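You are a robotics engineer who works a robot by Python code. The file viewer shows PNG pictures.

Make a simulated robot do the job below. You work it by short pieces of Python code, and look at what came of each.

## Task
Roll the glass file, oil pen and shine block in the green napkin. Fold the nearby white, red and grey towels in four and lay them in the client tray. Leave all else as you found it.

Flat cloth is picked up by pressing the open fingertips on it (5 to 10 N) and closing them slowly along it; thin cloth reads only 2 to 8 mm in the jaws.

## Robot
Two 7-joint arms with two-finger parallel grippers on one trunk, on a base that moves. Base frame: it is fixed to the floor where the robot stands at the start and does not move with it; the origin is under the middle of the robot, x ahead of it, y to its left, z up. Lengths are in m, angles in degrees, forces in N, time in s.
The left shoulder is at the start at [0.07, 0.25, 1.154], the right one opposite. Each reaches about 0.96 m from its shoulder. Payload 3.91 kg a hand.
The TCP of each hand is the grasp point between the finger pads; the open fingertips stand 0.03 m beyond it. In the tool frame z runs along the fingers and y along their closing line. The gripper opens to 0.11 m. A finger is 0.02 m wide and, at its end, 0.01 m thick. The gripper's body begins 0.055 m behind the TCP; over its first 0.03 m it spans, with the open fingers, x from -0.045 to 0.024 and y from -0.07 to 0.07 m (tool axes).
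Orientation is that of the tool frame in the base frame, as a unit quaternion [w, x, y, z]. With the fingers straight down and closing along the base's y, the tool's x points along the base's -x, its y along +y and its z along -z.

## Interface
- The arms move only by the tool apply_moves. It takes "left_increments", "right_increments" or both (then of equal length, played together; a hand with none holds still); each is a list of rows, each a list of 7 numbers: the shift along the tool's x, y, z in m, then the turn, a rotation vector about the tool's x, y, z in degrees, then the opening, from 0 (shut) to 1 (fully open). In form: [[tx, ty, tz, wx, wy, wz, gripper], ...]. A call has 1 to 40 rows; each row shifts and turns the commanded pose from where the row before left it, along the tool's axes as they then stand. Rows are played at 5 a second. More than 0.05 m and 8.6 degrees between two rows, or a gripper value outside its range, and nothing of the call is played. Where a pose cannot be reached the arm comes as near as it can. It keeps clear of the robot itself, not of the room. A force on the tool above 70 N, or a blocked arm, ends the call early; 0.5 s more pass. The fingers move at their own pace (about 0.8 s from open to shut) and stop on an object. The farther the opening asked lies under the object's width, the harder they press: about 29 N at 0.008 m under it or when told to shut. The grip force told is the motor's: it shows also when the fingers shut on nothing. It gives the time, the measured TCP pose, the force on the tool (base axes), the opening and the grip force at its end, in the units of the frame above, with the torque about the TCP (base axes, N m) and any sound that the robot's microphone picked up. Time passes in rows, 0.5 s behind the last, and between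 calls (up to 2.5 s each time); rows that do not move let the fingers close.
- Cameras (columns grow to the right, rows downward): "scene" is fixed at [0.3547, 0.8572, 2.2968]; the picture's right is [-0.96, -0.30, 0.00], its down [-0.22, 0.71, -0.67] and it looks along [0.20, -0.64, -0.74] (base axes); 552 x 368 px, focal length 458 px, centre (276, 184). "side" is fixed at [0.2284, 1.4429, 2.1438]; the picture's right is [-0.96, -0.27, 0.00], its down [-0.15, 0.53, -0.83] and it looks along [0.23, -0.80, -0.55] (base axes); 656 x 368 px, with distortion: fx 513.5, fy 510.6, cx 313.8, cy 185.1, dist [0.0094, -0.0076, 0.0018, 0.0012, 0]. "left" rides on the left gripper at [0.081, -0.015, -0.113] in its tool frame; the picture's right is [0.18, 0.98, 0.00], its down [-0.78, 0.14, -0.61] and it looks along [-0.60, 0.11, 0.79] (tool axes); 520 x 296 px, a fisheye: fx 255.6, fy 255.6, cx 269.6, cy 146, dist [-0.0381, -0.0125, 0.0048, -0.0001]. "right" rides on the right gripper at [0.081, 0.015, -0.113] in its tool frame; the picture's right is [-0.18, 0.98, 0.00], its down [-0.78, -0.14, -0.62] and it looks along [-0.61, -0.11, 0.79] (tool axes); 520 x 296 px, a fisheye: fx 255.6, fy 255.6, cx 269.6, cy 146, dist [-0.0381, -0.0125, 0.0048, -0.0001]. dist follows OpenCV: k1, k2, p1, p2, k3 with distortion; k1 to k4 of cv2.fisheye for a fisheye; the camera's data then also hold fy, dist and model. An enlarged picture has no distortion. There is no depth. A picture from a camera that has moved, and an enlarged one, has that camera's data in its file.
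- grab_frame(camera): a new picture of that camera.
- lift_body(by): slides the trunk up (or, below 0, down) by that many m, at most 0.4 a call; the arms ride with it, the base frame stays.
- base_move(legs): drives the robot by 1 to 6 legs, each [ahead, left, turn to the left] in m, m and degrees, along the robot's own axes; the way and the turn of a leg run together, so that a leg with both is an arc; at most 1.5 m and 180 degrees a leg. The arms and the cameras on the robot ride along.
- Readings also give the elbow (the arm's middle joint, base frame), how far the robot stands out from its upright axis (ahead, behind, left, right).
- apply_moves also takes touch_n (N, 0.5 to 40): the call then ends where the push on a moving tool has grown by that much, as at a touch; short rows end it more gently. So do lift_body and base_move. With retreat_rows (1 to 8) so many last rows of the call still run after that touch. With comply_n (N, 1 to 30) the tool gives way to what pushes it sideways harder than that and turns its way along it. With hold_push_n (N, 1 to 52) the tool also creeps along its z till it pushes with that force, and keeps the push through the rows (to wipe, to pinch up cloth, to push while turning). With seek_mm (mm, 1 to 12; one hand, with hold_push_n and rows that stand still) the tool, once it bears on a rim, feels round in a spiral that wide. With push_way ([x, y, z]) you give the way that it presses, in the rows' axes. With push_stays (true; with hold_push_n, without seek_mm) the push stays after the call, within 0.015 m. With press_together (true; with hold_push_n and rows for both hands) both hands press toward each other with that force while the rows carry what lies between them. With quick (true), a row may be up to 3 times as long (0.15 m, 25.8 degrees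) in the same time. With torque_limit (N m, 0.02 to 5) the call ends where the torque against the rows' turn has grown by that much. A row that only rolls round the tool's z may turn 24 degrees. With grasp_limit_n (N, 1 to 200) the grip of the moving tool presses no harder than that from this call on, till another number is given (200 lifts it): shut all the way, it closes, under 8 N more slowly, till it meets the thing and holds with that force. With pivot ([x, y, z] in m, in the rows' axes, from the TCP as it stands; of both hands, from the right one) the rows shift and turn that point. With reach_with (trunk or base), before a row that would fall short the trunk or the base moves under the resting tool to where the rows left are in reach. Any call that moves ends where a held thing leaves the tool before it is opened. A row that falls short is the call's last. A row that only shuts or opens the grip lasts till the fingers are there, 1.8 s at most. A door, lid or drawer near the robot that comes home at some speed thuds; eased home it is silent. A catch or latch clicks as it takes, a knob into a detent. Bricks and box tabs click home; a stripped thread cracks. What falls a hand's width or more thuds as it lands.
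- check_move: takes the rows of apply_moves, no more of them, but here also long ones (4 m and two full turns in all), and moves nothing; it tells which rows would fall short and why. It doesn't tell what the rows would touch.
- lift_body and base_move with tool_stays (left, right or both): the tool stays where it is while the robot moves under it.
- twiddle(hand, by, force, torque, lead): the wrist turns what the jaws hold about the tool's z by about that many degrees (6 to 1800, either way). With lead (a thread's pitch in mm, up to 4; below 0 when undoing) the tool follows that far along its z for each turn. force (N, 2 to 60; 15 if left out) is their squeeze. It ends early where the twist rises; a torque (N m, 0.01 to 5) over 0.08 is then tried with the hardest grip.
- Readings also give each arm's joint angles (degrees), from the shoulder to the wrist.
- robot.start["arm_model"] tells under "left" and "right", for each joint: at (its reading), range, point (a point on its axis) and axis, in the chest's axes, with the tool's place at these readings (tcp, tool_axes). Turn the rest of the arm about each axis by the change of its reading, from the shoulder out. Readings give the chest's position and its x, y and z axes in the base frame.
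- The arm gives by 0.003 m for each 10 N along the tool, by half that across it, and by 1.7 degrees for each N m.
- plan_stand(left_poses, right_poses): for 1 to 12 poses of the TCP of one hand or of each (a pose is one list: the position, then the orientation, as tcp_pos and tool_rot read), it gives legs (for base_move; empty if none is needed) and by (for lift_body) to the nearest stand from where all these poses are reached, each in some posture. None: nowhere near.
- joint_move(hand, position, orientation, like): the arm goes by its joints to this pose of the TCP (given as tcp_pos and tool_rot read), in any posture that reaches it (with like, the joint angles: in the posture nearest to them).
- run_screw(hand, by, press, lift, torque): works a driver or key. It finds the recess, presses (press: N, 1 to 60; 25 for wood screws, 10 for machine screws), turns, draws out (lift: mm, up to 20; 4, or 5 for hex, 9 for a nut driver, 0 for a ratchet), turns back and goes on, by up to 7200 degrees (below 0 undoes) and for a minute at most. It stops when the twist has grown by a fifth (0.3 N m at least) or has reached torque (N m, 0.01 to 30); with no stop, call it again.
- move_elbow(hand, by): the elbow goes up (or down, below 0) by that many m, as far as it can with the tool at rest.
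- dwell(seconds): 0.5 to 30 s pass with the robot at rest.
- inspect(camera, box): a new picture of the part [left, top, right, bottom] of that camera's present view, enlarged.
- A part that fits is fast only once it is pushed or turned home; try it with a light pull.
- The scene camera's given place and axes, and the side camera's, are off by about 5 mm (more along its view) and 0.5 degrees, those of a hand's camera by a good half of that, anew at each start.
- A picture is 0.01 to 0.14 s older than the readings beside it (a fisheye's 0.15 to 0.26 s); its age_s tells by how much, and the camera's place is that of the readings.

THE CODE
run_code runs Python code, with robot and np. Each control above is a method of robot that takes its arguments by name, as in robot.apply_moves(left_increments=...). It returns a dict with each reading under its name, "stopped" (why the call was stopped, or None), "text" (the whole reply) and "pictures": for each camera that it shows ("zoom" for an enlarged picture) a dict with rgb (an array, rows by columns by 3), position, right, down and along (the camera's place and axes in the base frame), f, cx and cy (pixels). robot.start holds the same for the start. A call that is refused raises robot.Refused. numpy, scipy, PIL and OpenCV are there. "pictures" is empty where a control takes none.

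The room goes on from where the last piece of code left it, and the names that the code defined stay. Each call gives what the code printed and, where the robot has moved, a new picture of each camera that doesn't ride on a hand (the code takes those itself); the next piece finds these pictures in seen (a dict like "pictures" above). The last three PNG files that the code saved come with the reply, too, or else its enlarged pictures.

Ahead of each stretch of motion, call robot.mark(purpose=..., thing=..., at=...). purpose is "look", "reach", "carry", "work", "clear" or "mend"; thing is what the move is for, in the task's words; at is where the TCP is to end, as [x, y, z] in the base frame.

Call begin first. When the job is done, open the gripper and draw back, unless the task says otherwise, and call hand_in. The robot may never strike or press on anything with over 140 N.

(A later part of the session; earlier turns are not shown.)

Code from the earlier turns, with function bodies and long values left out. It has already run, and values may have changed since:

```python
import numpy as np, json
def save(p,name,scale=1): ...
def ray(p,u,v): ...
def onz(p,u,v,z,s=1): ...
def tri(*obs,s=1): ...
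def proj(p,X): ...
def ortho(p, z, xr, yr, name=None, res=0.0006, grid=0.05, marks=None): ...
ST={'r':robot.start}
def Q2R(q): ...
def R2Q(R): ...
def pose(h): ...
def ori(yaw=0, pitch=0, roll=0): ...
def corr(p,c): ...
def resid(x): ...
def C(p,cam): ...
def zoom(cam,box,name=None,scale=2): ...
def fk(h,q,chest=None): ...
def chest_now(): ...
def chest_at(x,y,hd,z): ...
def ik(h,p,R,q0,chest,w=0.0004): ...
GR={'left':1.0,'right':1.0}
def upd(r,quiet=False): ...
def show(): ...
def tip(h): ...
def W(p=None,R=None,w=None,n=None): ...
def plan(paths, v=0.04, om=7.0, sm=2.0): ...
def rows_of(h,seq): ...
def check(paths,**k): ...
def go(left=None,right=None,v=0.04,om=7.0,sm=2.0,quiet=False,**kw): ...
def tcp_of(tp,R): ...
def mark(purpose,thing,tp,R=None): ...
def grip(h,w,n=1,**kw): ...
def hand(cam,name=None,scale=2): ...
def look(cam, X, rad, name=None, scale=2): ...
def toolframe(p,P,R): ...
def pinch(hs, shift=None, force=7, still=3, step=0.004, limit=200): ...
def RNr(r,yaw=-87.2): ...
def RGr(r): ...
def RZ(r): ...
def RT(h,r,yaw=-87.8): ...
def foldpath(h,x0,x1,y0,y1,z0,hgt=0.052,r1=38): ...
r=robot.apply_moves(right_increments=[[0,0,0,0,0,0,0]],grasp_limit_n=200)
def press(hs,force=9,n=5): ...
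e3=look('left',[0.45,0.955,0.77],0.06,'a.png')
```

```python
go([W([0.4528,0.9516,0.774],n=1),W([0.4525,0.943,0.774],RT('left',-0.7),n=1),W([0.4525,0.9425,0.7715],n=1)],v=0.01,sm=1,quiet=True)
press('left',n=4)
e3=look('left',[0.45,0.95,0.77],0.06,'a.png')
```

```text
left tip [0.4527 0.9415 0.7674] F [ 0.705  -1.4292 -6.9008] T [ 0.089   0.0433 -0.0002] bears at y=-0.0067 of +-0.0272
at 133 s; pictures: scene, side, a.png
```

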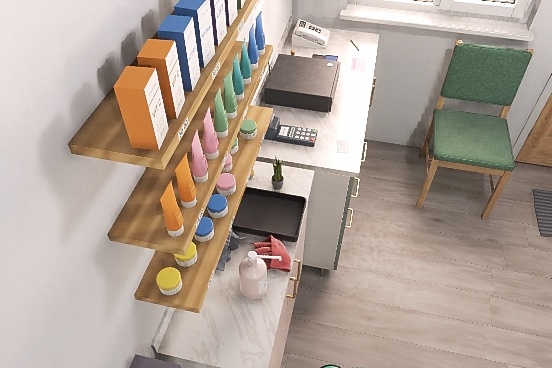

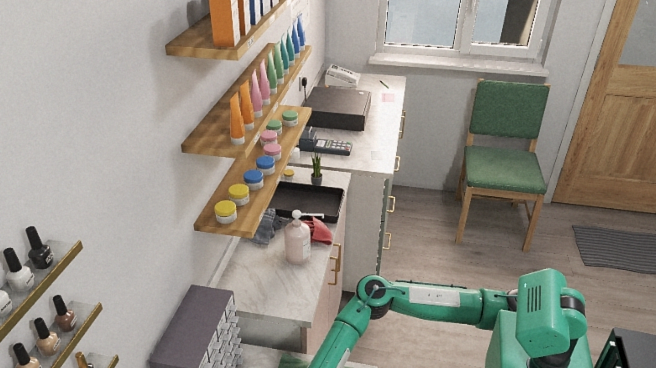

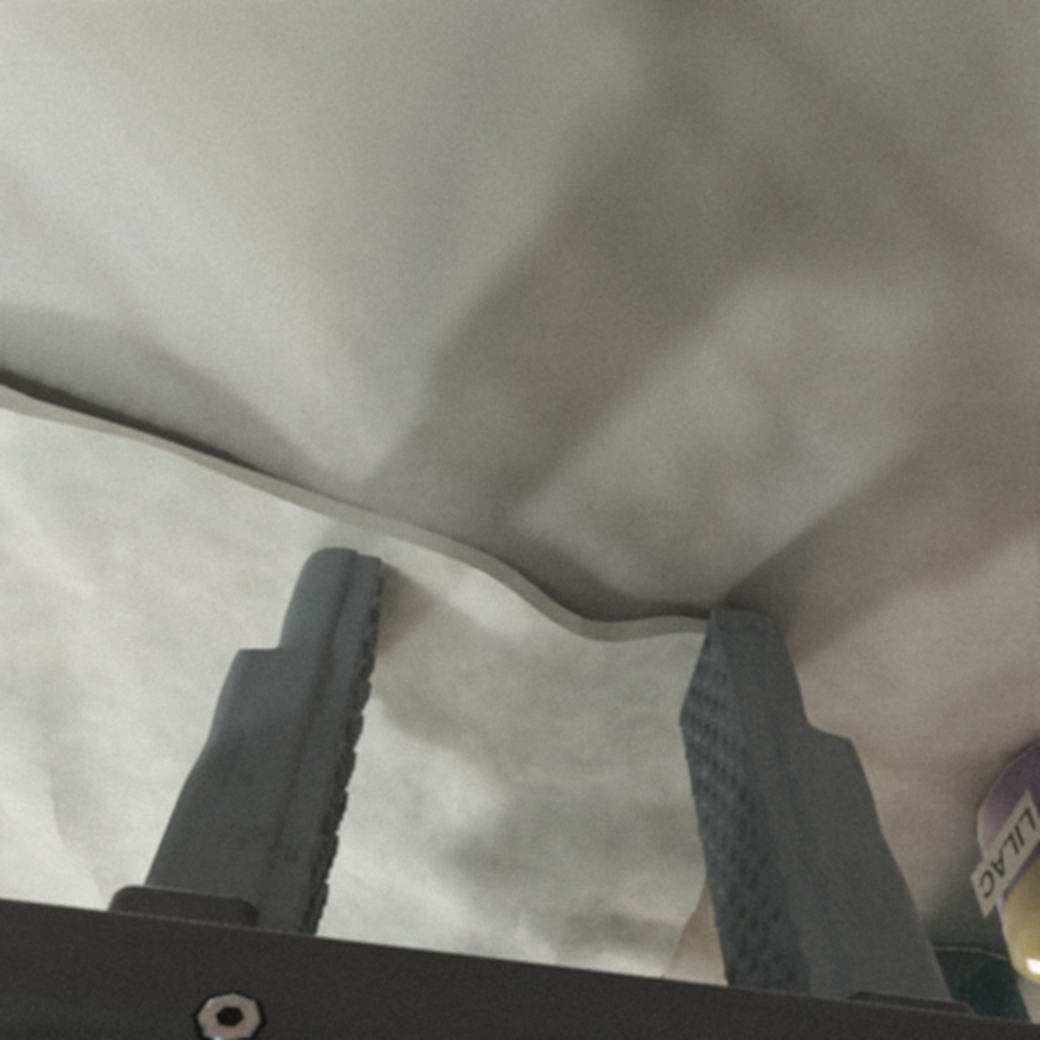

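```python
pinch('left',{'left':[-0.016,-0.0007,0]},force=9,still=1,step=0.005)
e3=look('left',[0.44,0.945,0.77],0.06,'a.png');e4=look('right',[0.42,0.83,0.77],0.14,'b.png')
```

```text
t 135.5 stopped None base [-0.1319, 0.6066, -0.0] chest z 1.0638
left tip [0.4374 0.9409 0.7678] z [-0.   -0.11 -0.99] y [ 1.    0.04 -0.01] F [2.6, -0.4, 8.5] w 0.0062 gf 3.7 q [83.4, 60.8, -92.6, 102.6, 89.5, -78.5, -46.6] elb [0.1491, 1.1941, 1.039]
right tip [0.4561 0.7853 0.7768] z [ 0.    0.11 -0.99] y [1.   0.04 0.01] F [0.3, -0.1, -0.3] w 0.0052 gf 3.7 q [94.6, -6.7, -107.3, 69.1, -77.4, 68.8, -18.8] elb [0.3331, 0.4199, 1.09]
  > left joints allow a turn about the tool's z of: [120.0, -220.0]
at 136 s; pictures: scene, side, a.png, b.png
```

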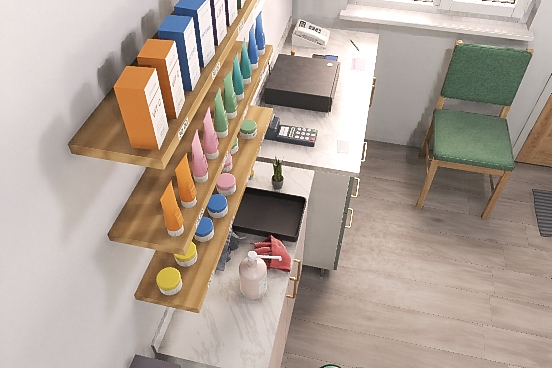

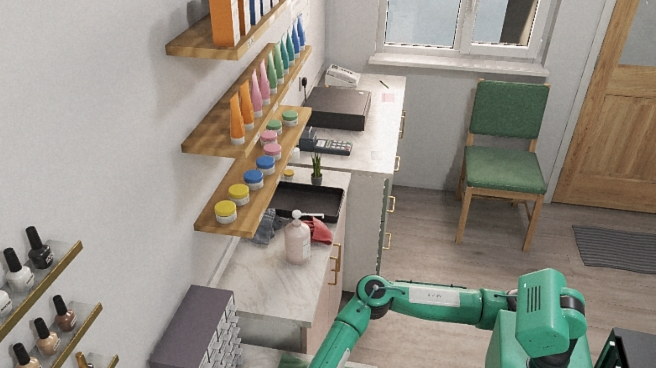

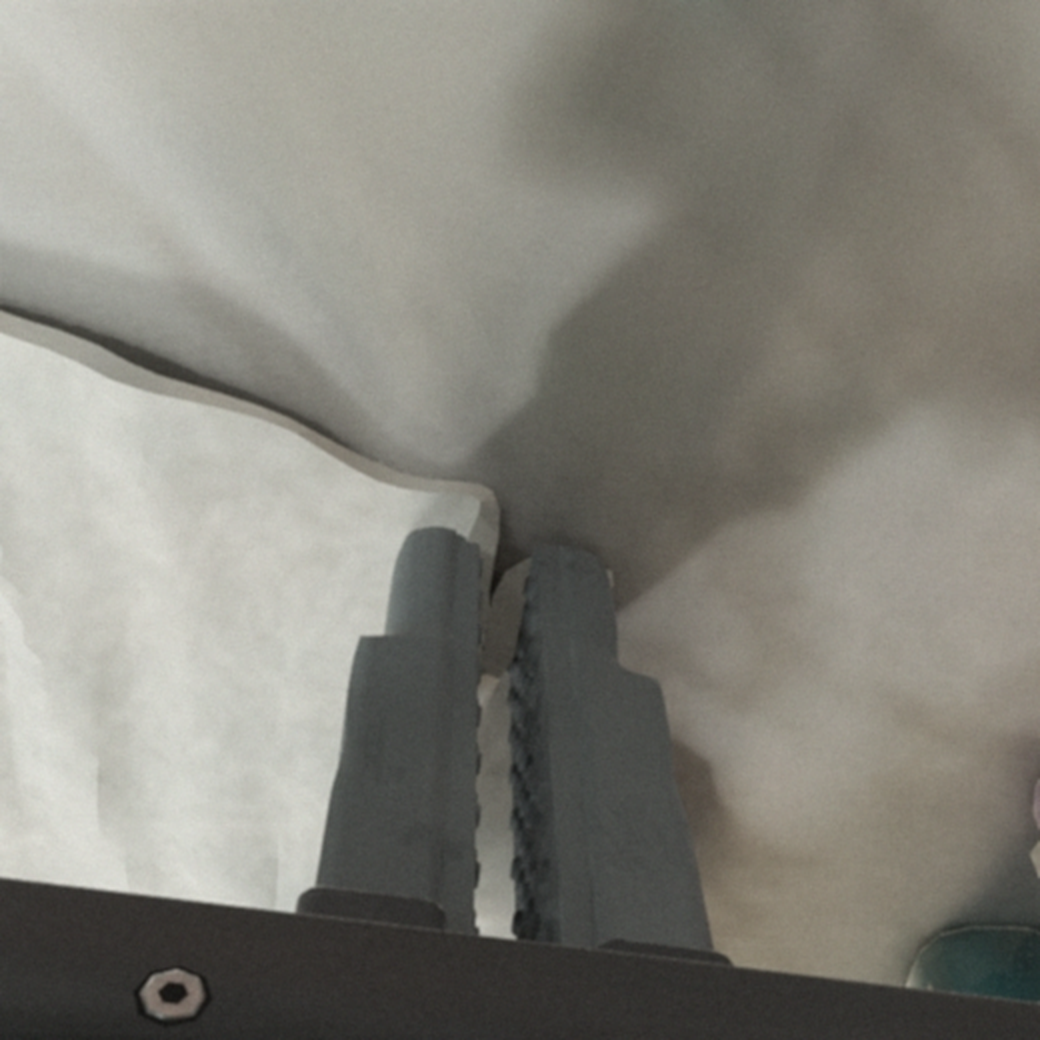

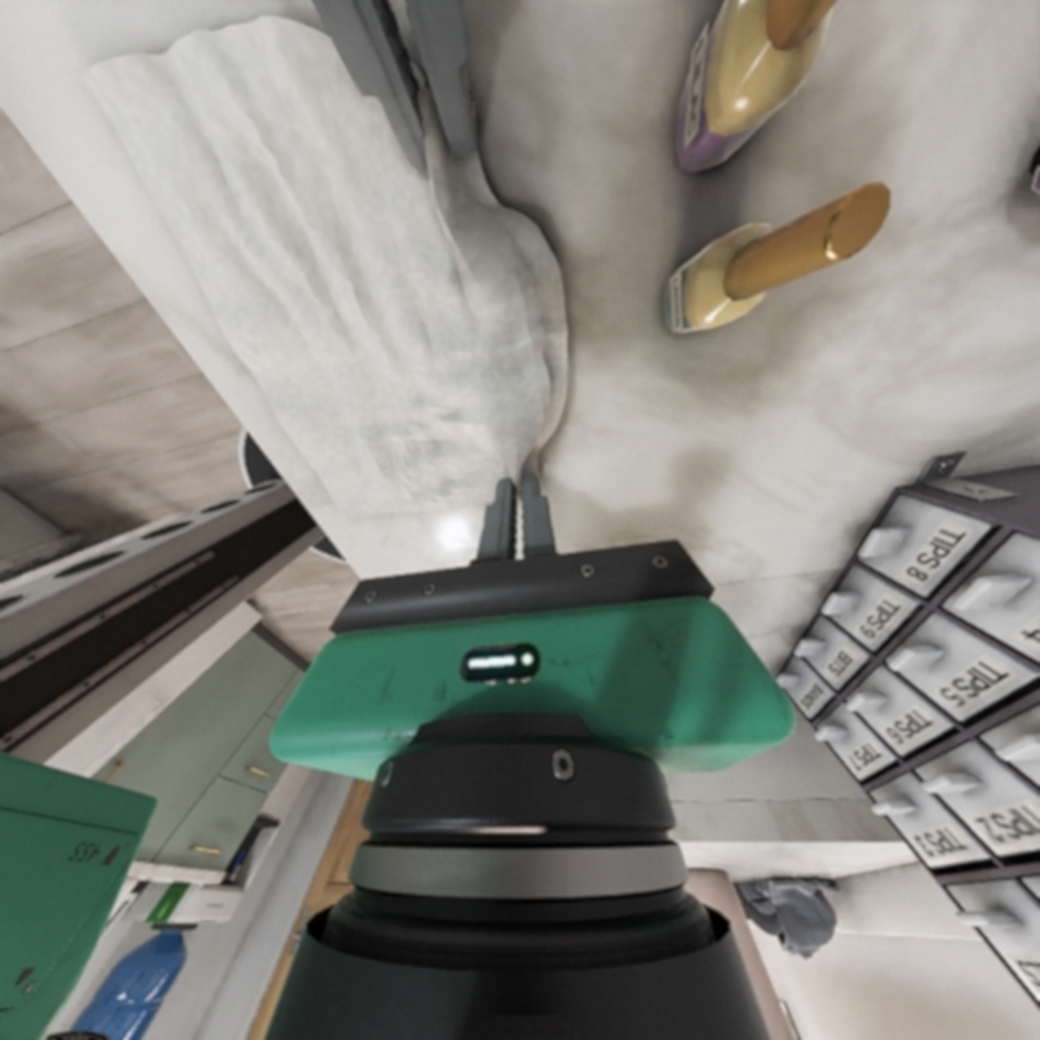

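```python
ortho(e4,0.764,(0.24,0.54),(0.72,1.02),'a.png',res=0.0004)
e3=look('left',[0.34,0.95,0.77],0.08,'b.png')
```

```text
at 136 s; pictures: a.png, b.png
```

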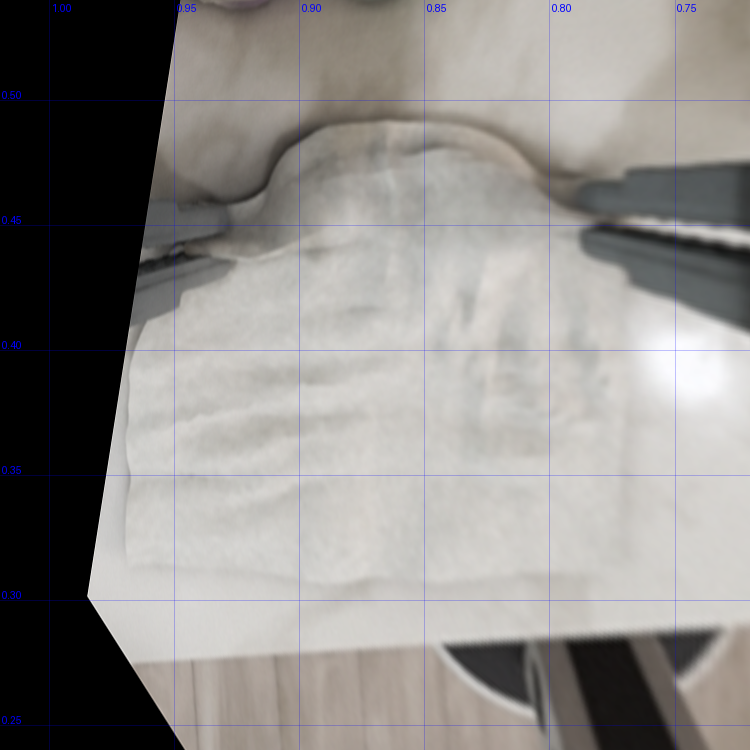

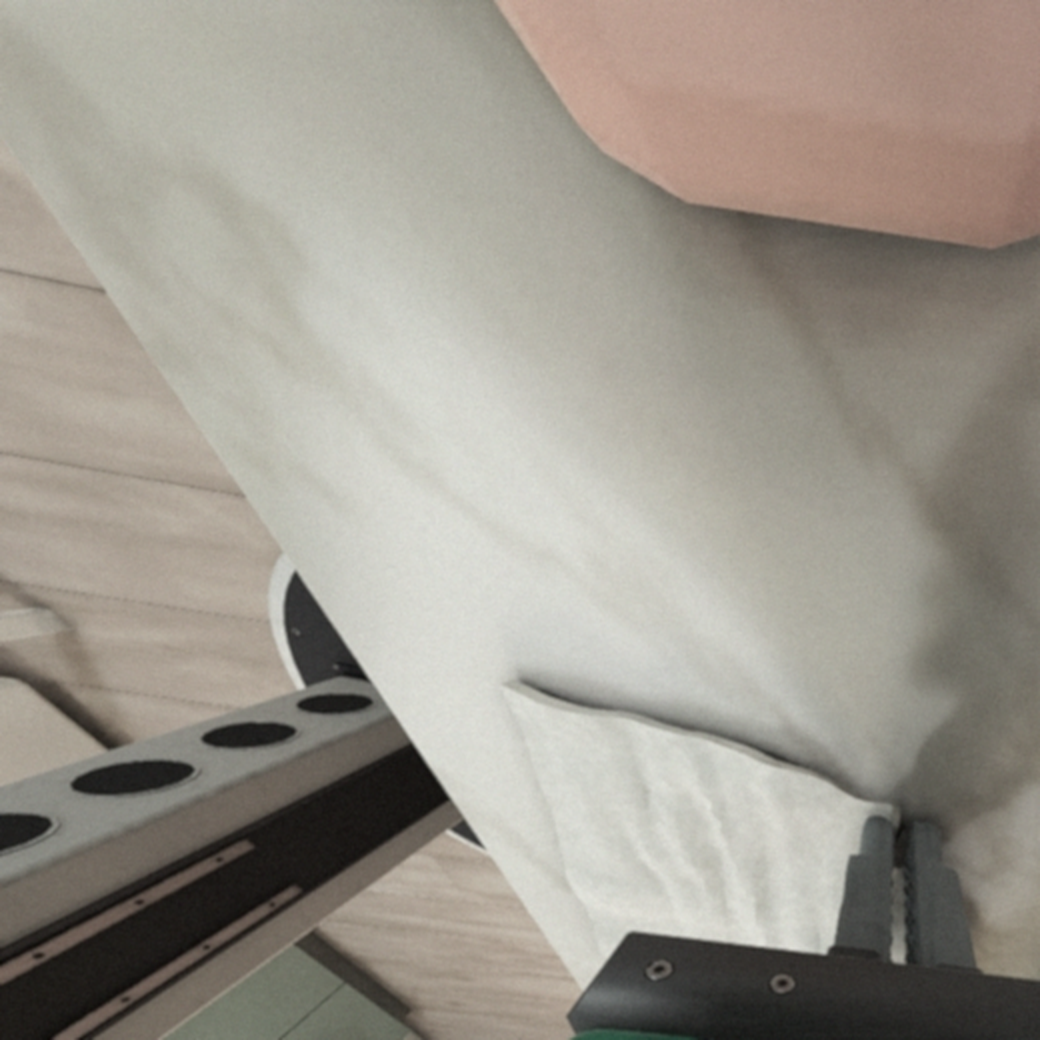

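```python
mark('work','white towel',[0.35,0.955,0.78],RT('left',38))
LW=[W([0.448,0.948,0.785],RT('left',0)),W([0.462,0.954,0.80]),W([0.445,0.955,0.822]),W([0.41,0.955,0.83],RT('left',12))]
RW=[W([0.462,0.785,0.785],RT('right',0)),W([0.474,0.785,0.797]),W([0.455,0.785,0.822]),W([0.412,0.785,0.832],RT('right',12))]
go(LW,RW,v=0.014)
e4=look('right',[0.39,0.85,0.78],0.15,'a.png');e3=look('left',[0.37,0.95,0.78],0.1,'b.png')
ortho(e4,0.762,(0.24,0.54),(0.72,1.02),'c.png',res=0.0004);
```

```text
t 138.2 stopped None base [-0.1319, 0.6066, -0.0] chest z 1.0639
left tip [0.4089 0.9548 0.8254] z [ 0.21 -0.09 -0.97] y [0.98 0.06 0.2 ] F [0.3, -0.6, 0.2] w 0.0062 gf 3.6 q [85.9, 70.8, -88.6, 116.8, 82.4, -76.2, -40.4] elb [0.0879, 1.2249, 1.0539]
right tip [0.4126 0.7848 0.8322] z [ 0.2   0.11 -0.97] y [0.98 0.02 0.2 ] F [0.3, 0.6, -0.2] w 0.0052 gf 2.5 q [104.5, -4.9, -108.2, 86.6, -86.1, 65.5, -0.3] elb [0.325, 0.4069, 1.158]
  > left joints allow a turn about the tool's z of: [130.0, -210.0]
  > right joints allow a turn about the tool's z of: [170.0, -170.0]
at 138 s; pictures: scene, side, a.png, b.png, c.png
```

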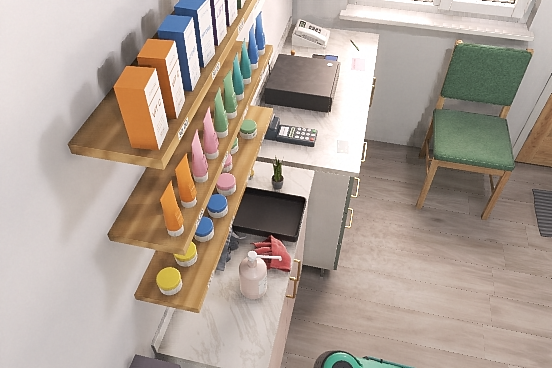

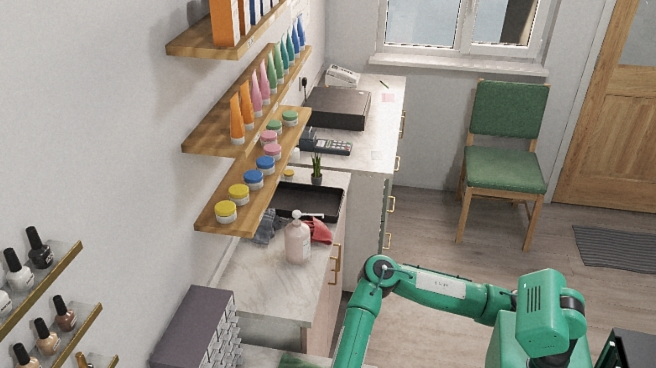

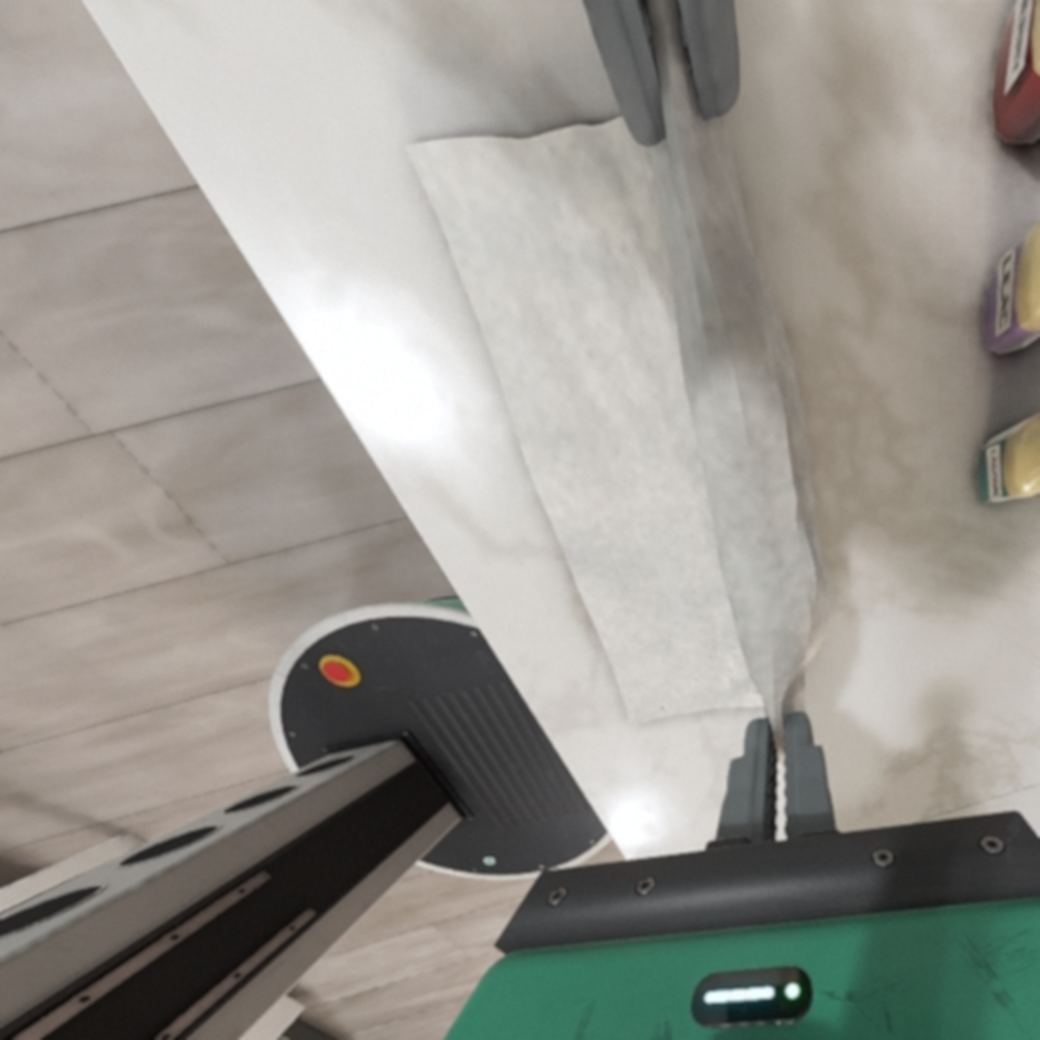

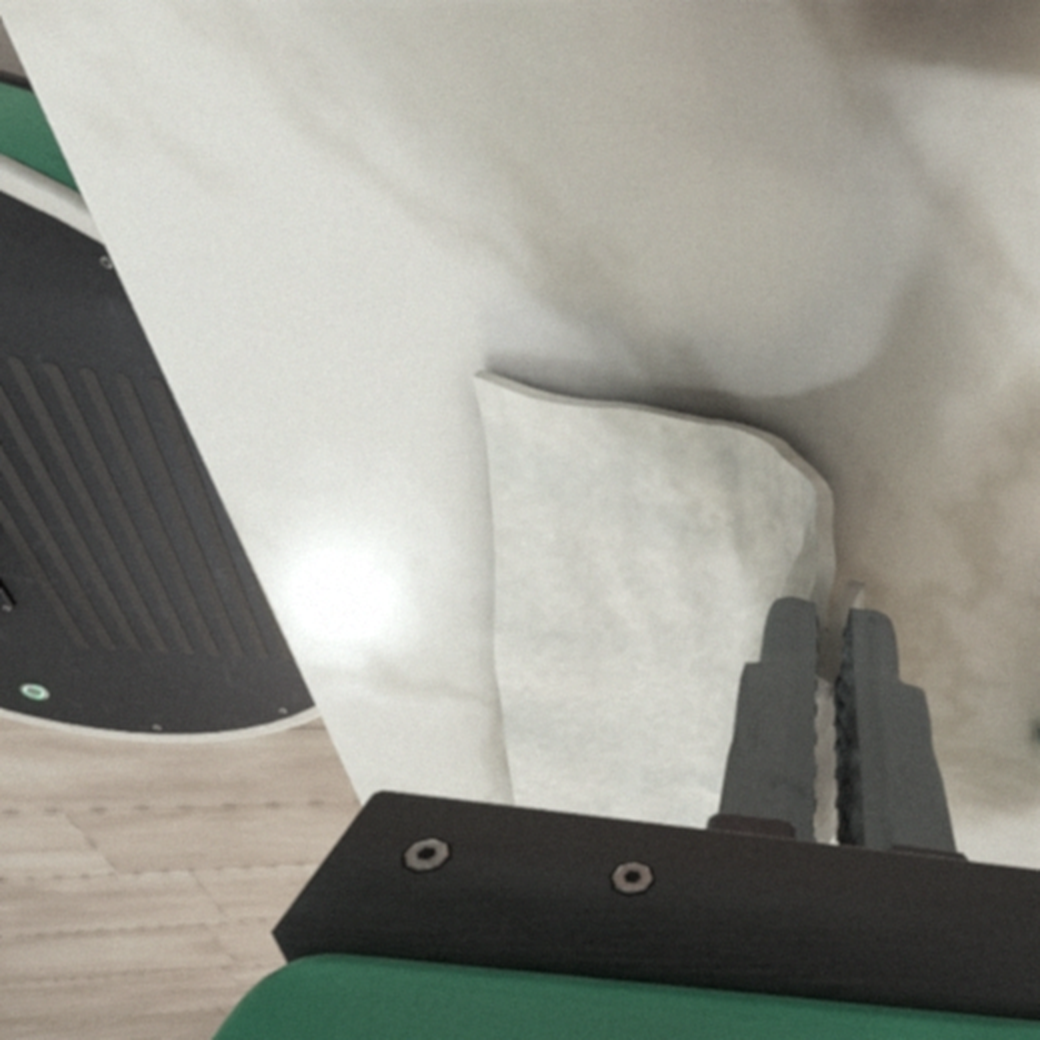

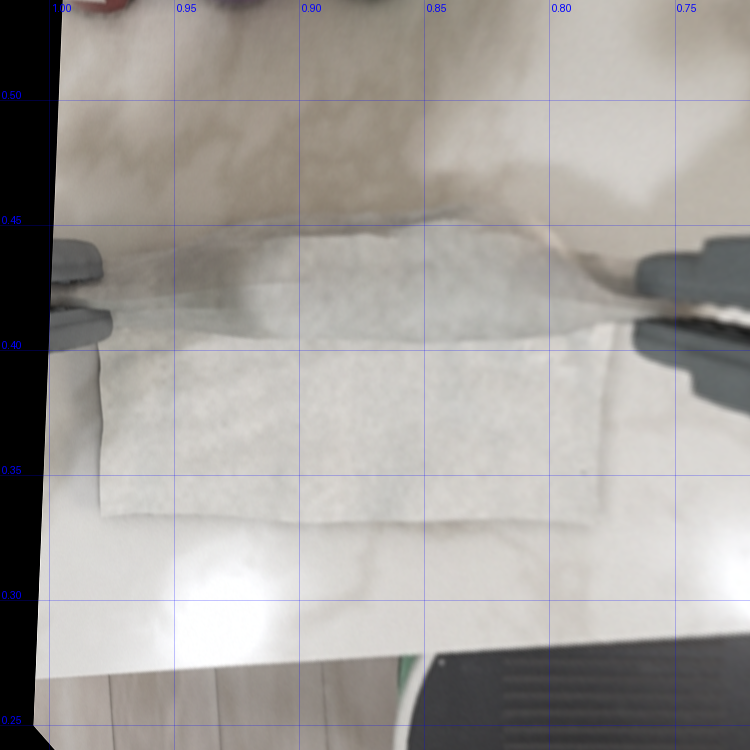

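```python
c=onz(e3,474,375,0.768,s=2);print(c, onz(e4,640,724,0.764,s=2))
LW=[W([0.388,0.959,0.812],RT('left',28)),W([0.372,0.961,0.792],RT('left',40)),W([c[0]+0.036,0.962,0.783],RT('left',44))]
RW=[W([0.387,0.790,0.815],RT('right',28)),W([0.368,0.793,0.792],RT('right',40)),W([0.360,0.794,0.780],RT('right',44))]
check({'left':LW,'right':RW},v=0.014,om=5)
go(LW,RW,v=0.014,om=5)
e4=look('right',[0.37,0.86,0.78],0.12,'a.png');e3=look('left',[0.37,0.96,0.78],0.07,'b.png')
```

```text
[0.3286 0.9779 0.768 ] [0.3359 0.7803 0.764 ]
9 rows: every row is in reach
t 140.5 stopped None base [-0.1319, 0.6066, -0.0] chest z 1.0636
left tip [0.3652 0.9614 0.7829] z [ 0.7  -0.05 -0.71] y [0.71 0.1  0.69] F [-0.5, -0.6, 0.1] w 0.006 gf 3.5 q [70.8, 85.1, -95.2, 137.2, 26.9, -52.0, -10.1] elb [-0.0119, 1.2511, 1.045]
right tip [0.3594 0.7941 0.7804] z [ 0.7   0.1  -0.71] y [ 0.72 -0.05  0.69] F [0.2, 0.3, 0.4] w 0.0051 gf 3.3 q [101.4, -14.7, -117.2, 103.5, -129.2, 77.8, 42.1] elb [0.3151, 0.473, 1.1311]
  > left joints allow a turn about the tool's z of: [160.0, -180.0]
  > right joints allow a turn about the tool's z of: [160.0, -60.0]
at 141 s; pictures: scene, side, a.png, b.png
```

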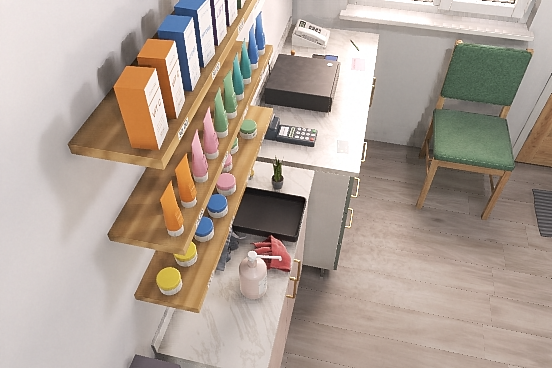

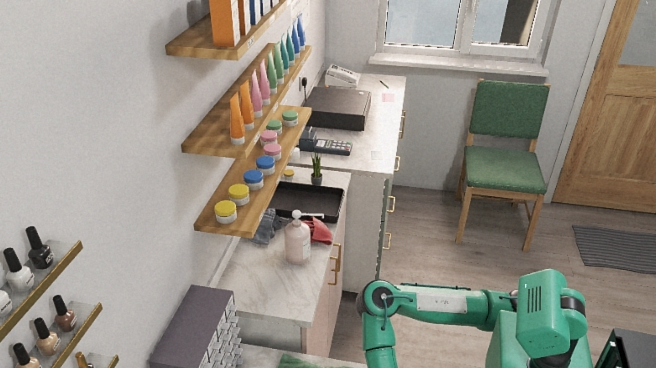

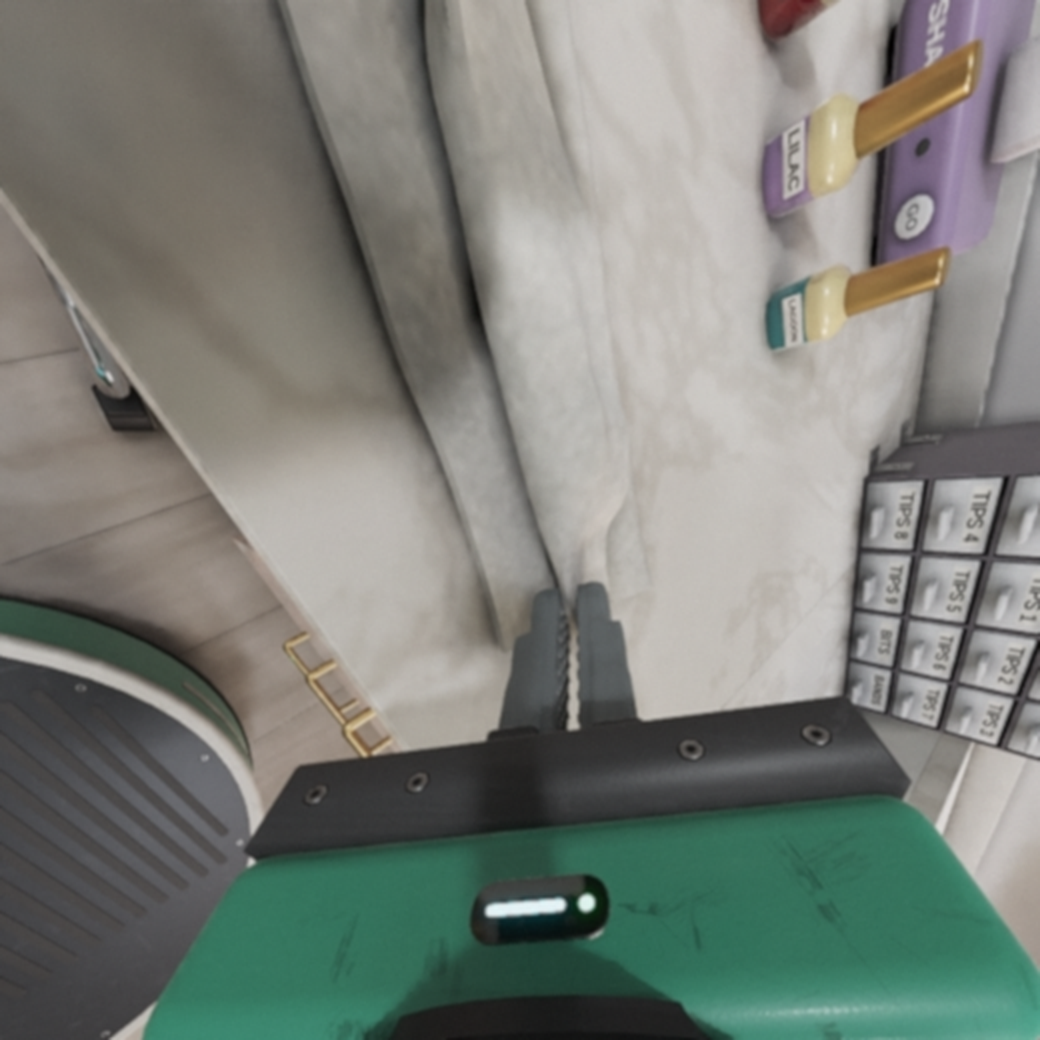

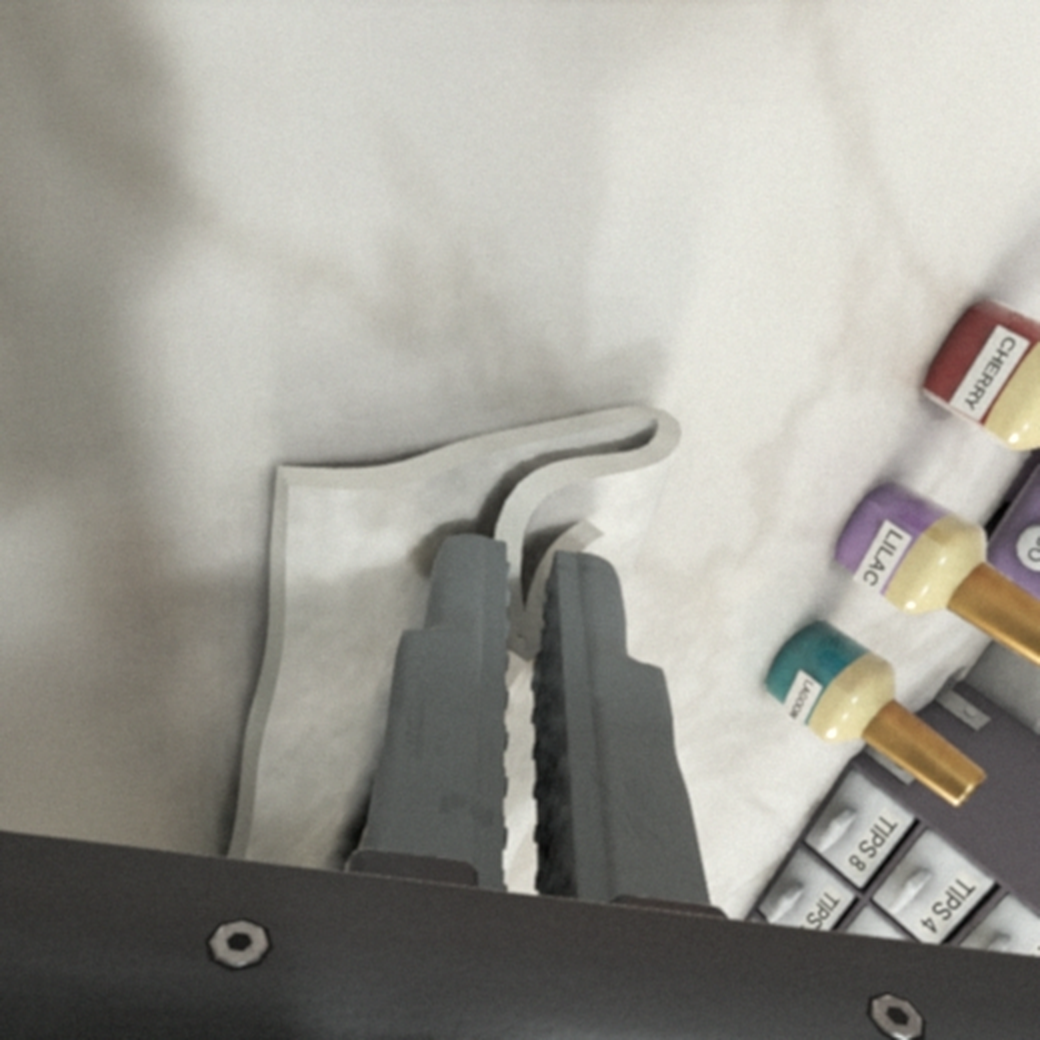

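```python
LW=[W([0.362,0.962,0.785],RT('left',40),0.016,n=2),W([0.362,0.962,0.784],RT('left',16),0.036,n=4),W([0.366,0.962,0.7765],RT('left',-3),0.04,n=3),W([0.305,0.961,0.775],n=6),W([0.30,0.965,0.80],n=2)]
RW=[W([0.357,0.794,0.782],RT('right',40),0.016,n=2),W([0.358,0.795,0.781],RT('right',16),0.036,n=4),W([0.363,0.796,0.7735],RT('right',-3),0.04,n=3),W([0.307,0.795,0.772],n=6),W([0.30,0.79,0.80],n=2)]
check({'left':LW,'right':RW},v=0.02,sm=1.5)
mark('work','white towel',[0.30,0.965,0.80],RT('left',0))
go(LW,RW,v=0.02,sm=1.5)
e4=look('right',[0.37,0.87,0.77],0.13,'a.png');e3=look('left',[0.37,0.96,0.77],0.07,'b.png')
ortho(e4,0.767,(0.26,0.50),(0.74,1.02),'c.png',res=0.0004);
```

```text
19 rows: every row is in reach
t 144.8 stopped None base [-0.1319, 0.6066, -0.0] chest z 1.0634
left tip [0.2998 0.9656 0.8002] z [-0.05 -0.11 -0.99] y [ 1.    0.03 -0.05] F [0.1, -0.4, 0.2] w 0.0391 gf 0.0 q [83.7, 78.1, -90.3, 124.6, 91.3, -82.8, -42.1] elb [0.0391, 1.2409, 1.053]
right tip [0.3002 0.7897 0.7999] z [-0.06  0.1  -0.99] y [ 1.    0.05 -0.06] F [0.2, 0.0, -0.2] w 0.0386 gf 0.1 q [94.3, -4.1, -100.5, 93.8, -83.8, 72.8, 4.1] elb [0.3358, 0.4029, 1.09]
  > left joints allow a turn about the tool's z of: [130.0, -210.0]
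  > right joints allow a turn about the tool's z of: [170.0, -170.0]
at 145 s; pictures: scene, side, a.png, b.png, c.png
```

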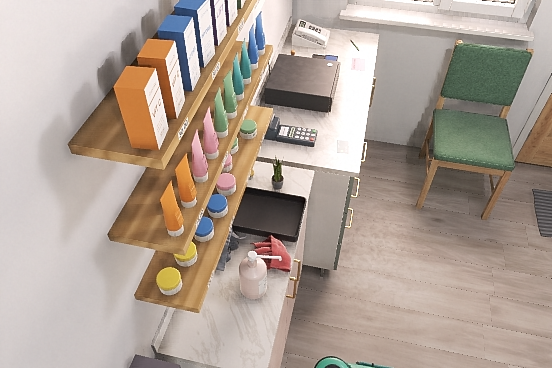

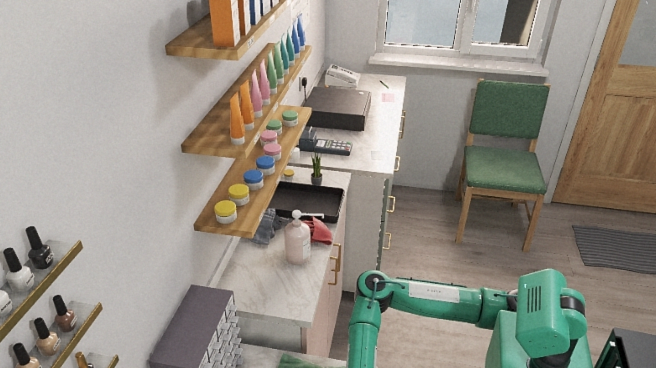

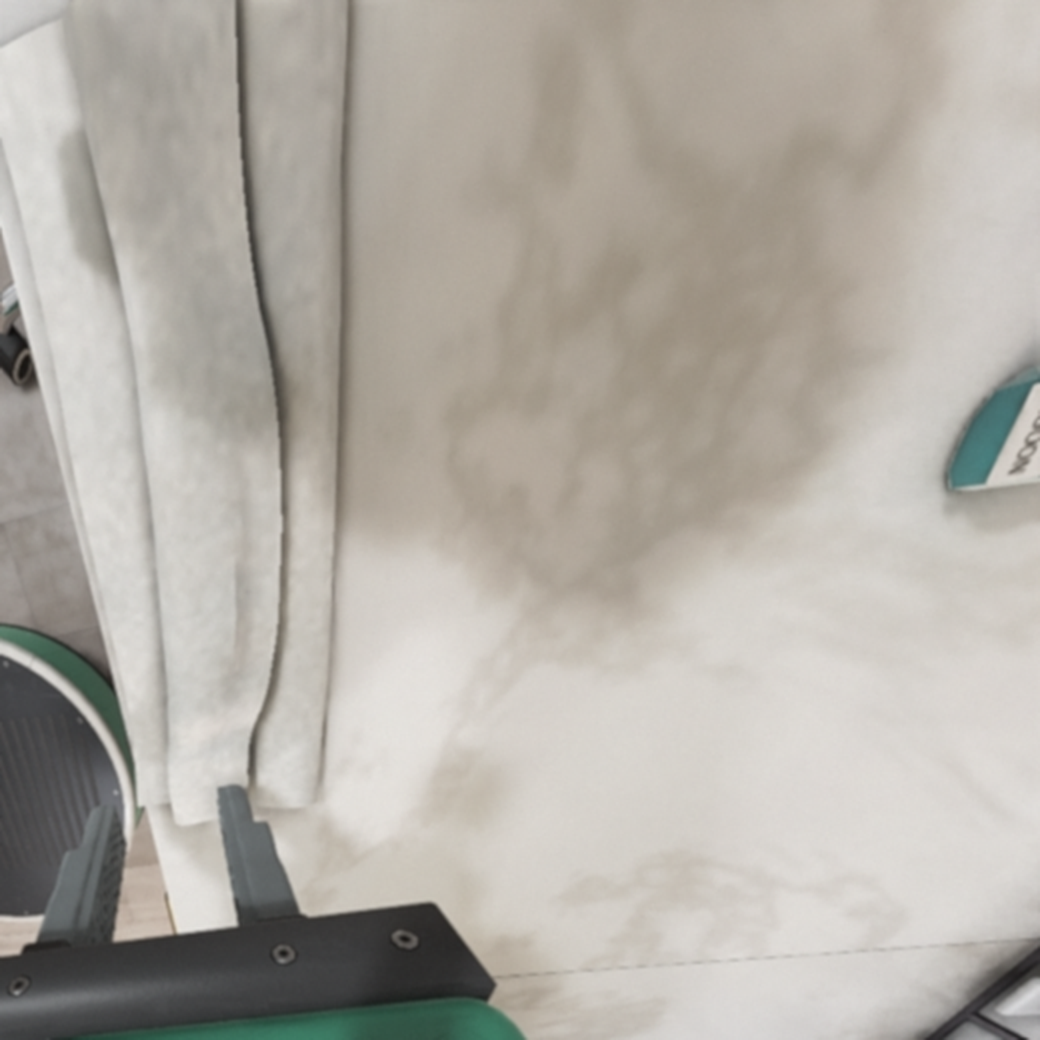

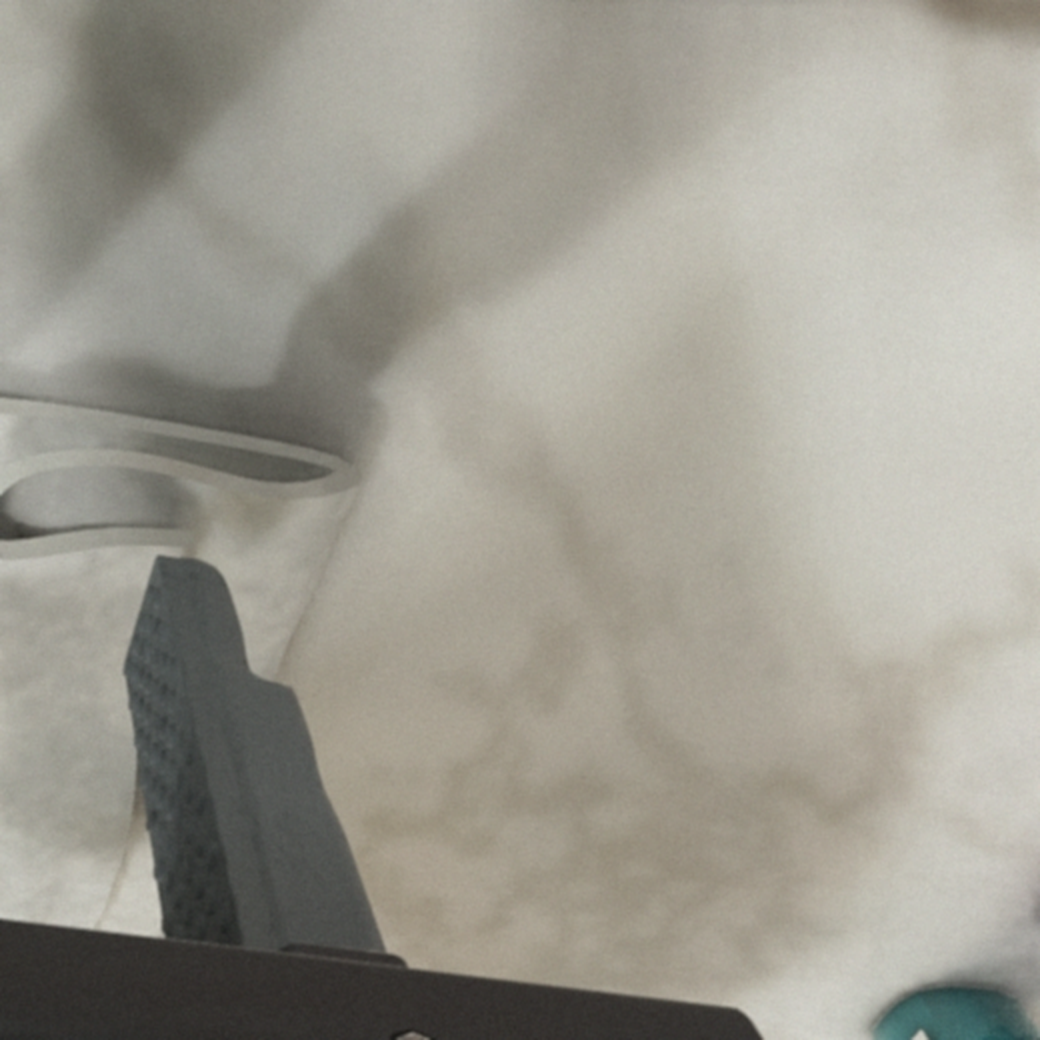

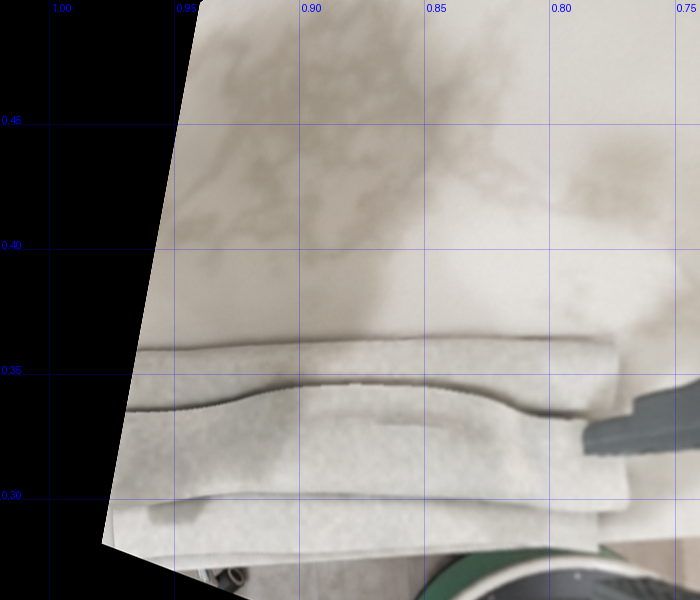

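```python
e3=look('left',[0.31,0.96,0.77],0.06,'a.png');e4=look('right',[0.31,0.80,0.77],0.06,'b.png')
```

```text
at 145 s; pictures: a.png, b.png
```

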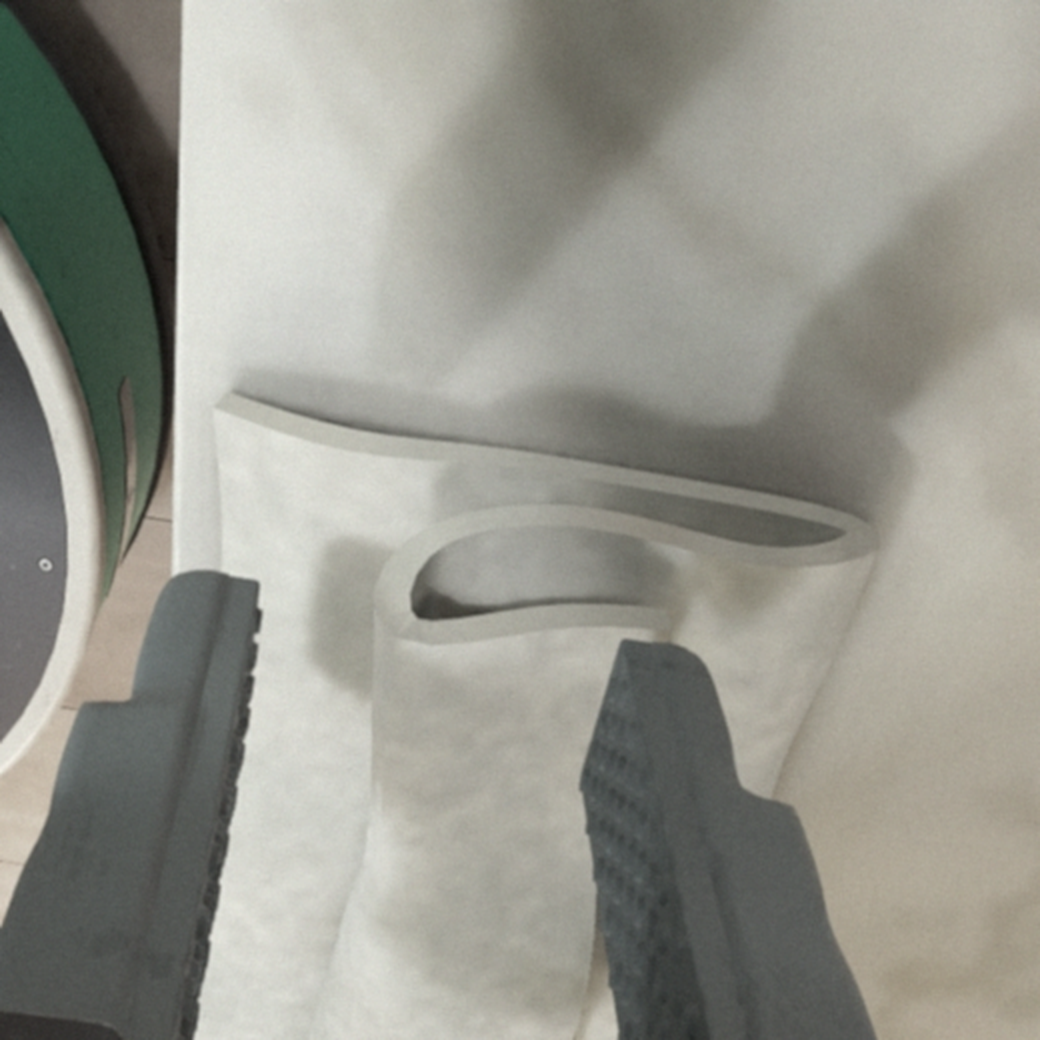

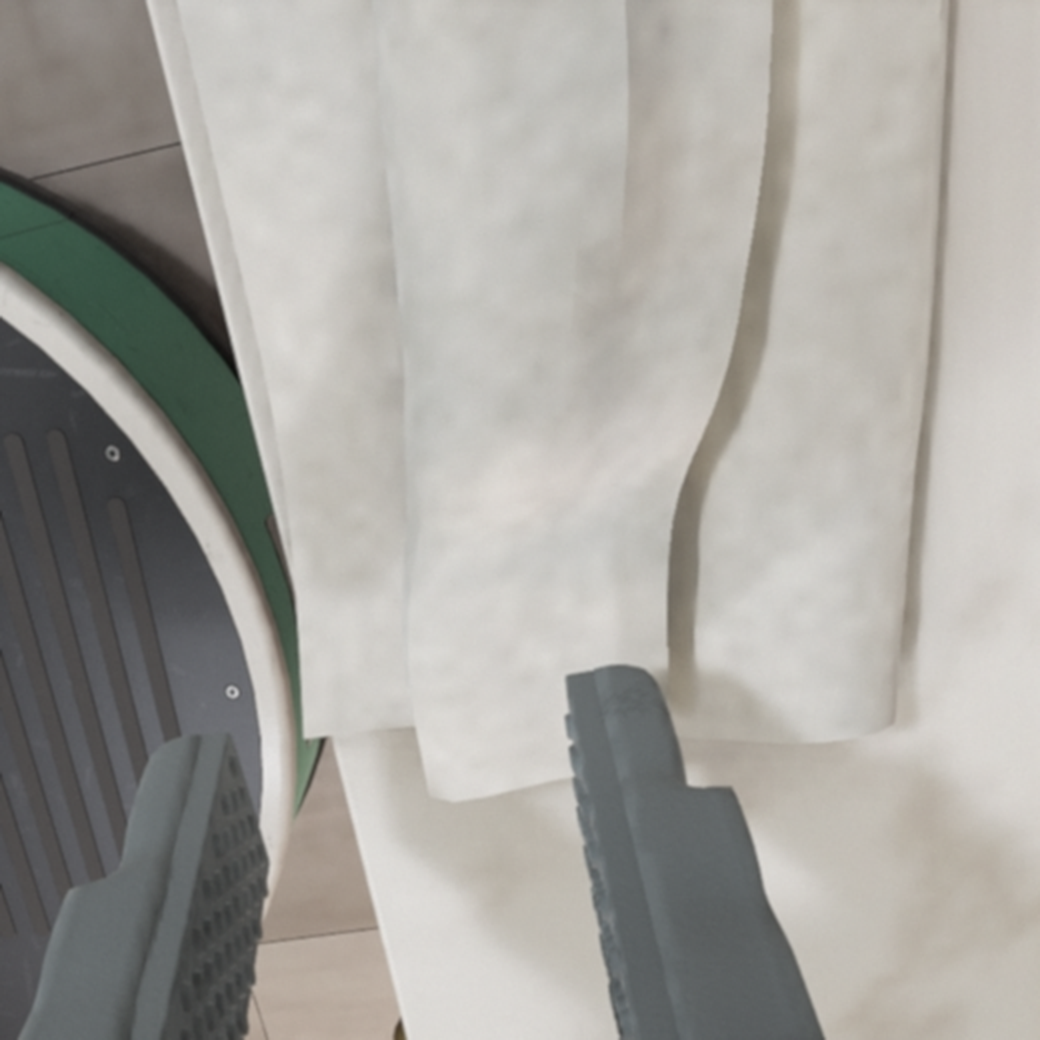

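```python
print('L edge',onz(e3,214,406,0.768,s=2),onz(e3,220,560,0.768,s=2),'table',onz(e3,174,500,0.765,s=2),'loop',onz(e3,375,700,0.777,s=2))
print('R edge',onz(e4,303,738,0.764,s=2),'table',onz(e4,335,750,0.761,s=2),'loop',onz(e4,408,650,0.772,s=2))
def spread(h,ax,ay,z,ws,r0=0):
    out=[]
    for w in ws:
        r=min(6,np.degrees(np.arcsin(0.004/(w+0.008))))+r0;R=RT(h,r)
        out.append(W(np.array([ax,ay,z])+R.apply([0,w/2+0.003,0]),R,w,n=3))
    return out
mark('mend','white towel',[0.30,0.955,0.767],RT('left',6))
LW=[W([0.279,0.957,0.788],RT('left',6),0.006,n=3),W([0.280,0.956,0.7725],n=2),W([0.297,0.956,0.7725],n=3)]
RW=[W([0.283,0.793,0.786],RT('right',6),0.006,n=3),W([0.284,0.794,0.7695],n=2),W([0.301,0.794,0.7695],n=3)]
go(LW,RW,v=0.012,sm=1.5)
e3=look('left',[0.31,0.96,0.77],0.06,'a.png');e4=look('right',[0.31,0.81,0.77],0.07,'b.png')
```

```text
L edge [0.2694 0.9742 0.768 ] [0.2726 0.9526 0.768 ] table [0.2653 0.9582 0.765 ] loop [0.2968 0.9418 0.777 ]
R edge [0.2782 0.7792 0.764 ] table [0.2821 0.7755 0.761 ] loop [0.2968 0.7941 0.772 ]
t 147.4 stopped None base [-0.1319, 0.6066, -0.0] chest z 1.0632
left tip [0.2965 0.9555 0.7728] z [ 0.1  -0.1  -0.99] y [0.99 0.05 0.1 ] F [-0.4, -0.2, 0.7] w 0.0062 gf 0.1 q [79.6, 80.5, -91.7, 130.3, 79.8, -73.6, -36.8] elb [0.022, 1.2449, 1.0481]
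right tip [0.301  0.7942 0.7697] z [ 0.11  0.11 -0.99] y [0.99 0.03 0.11] F [0.1, 0.1, -0.2] w 0.006 gf 0.0 q [95.9, -6.6, -106.2, 97.4, -94.3, 68.0, 13.3] elb [0.3331, 0.4189, 1.0991]
  > left joints allow a turn about the tool's z of: [130.0, -210.0]
  > right joints allow a turn about the tool's z of: [160.0, -180.0]
at 147 s; pictures: scene, side, a.png, b.png
```

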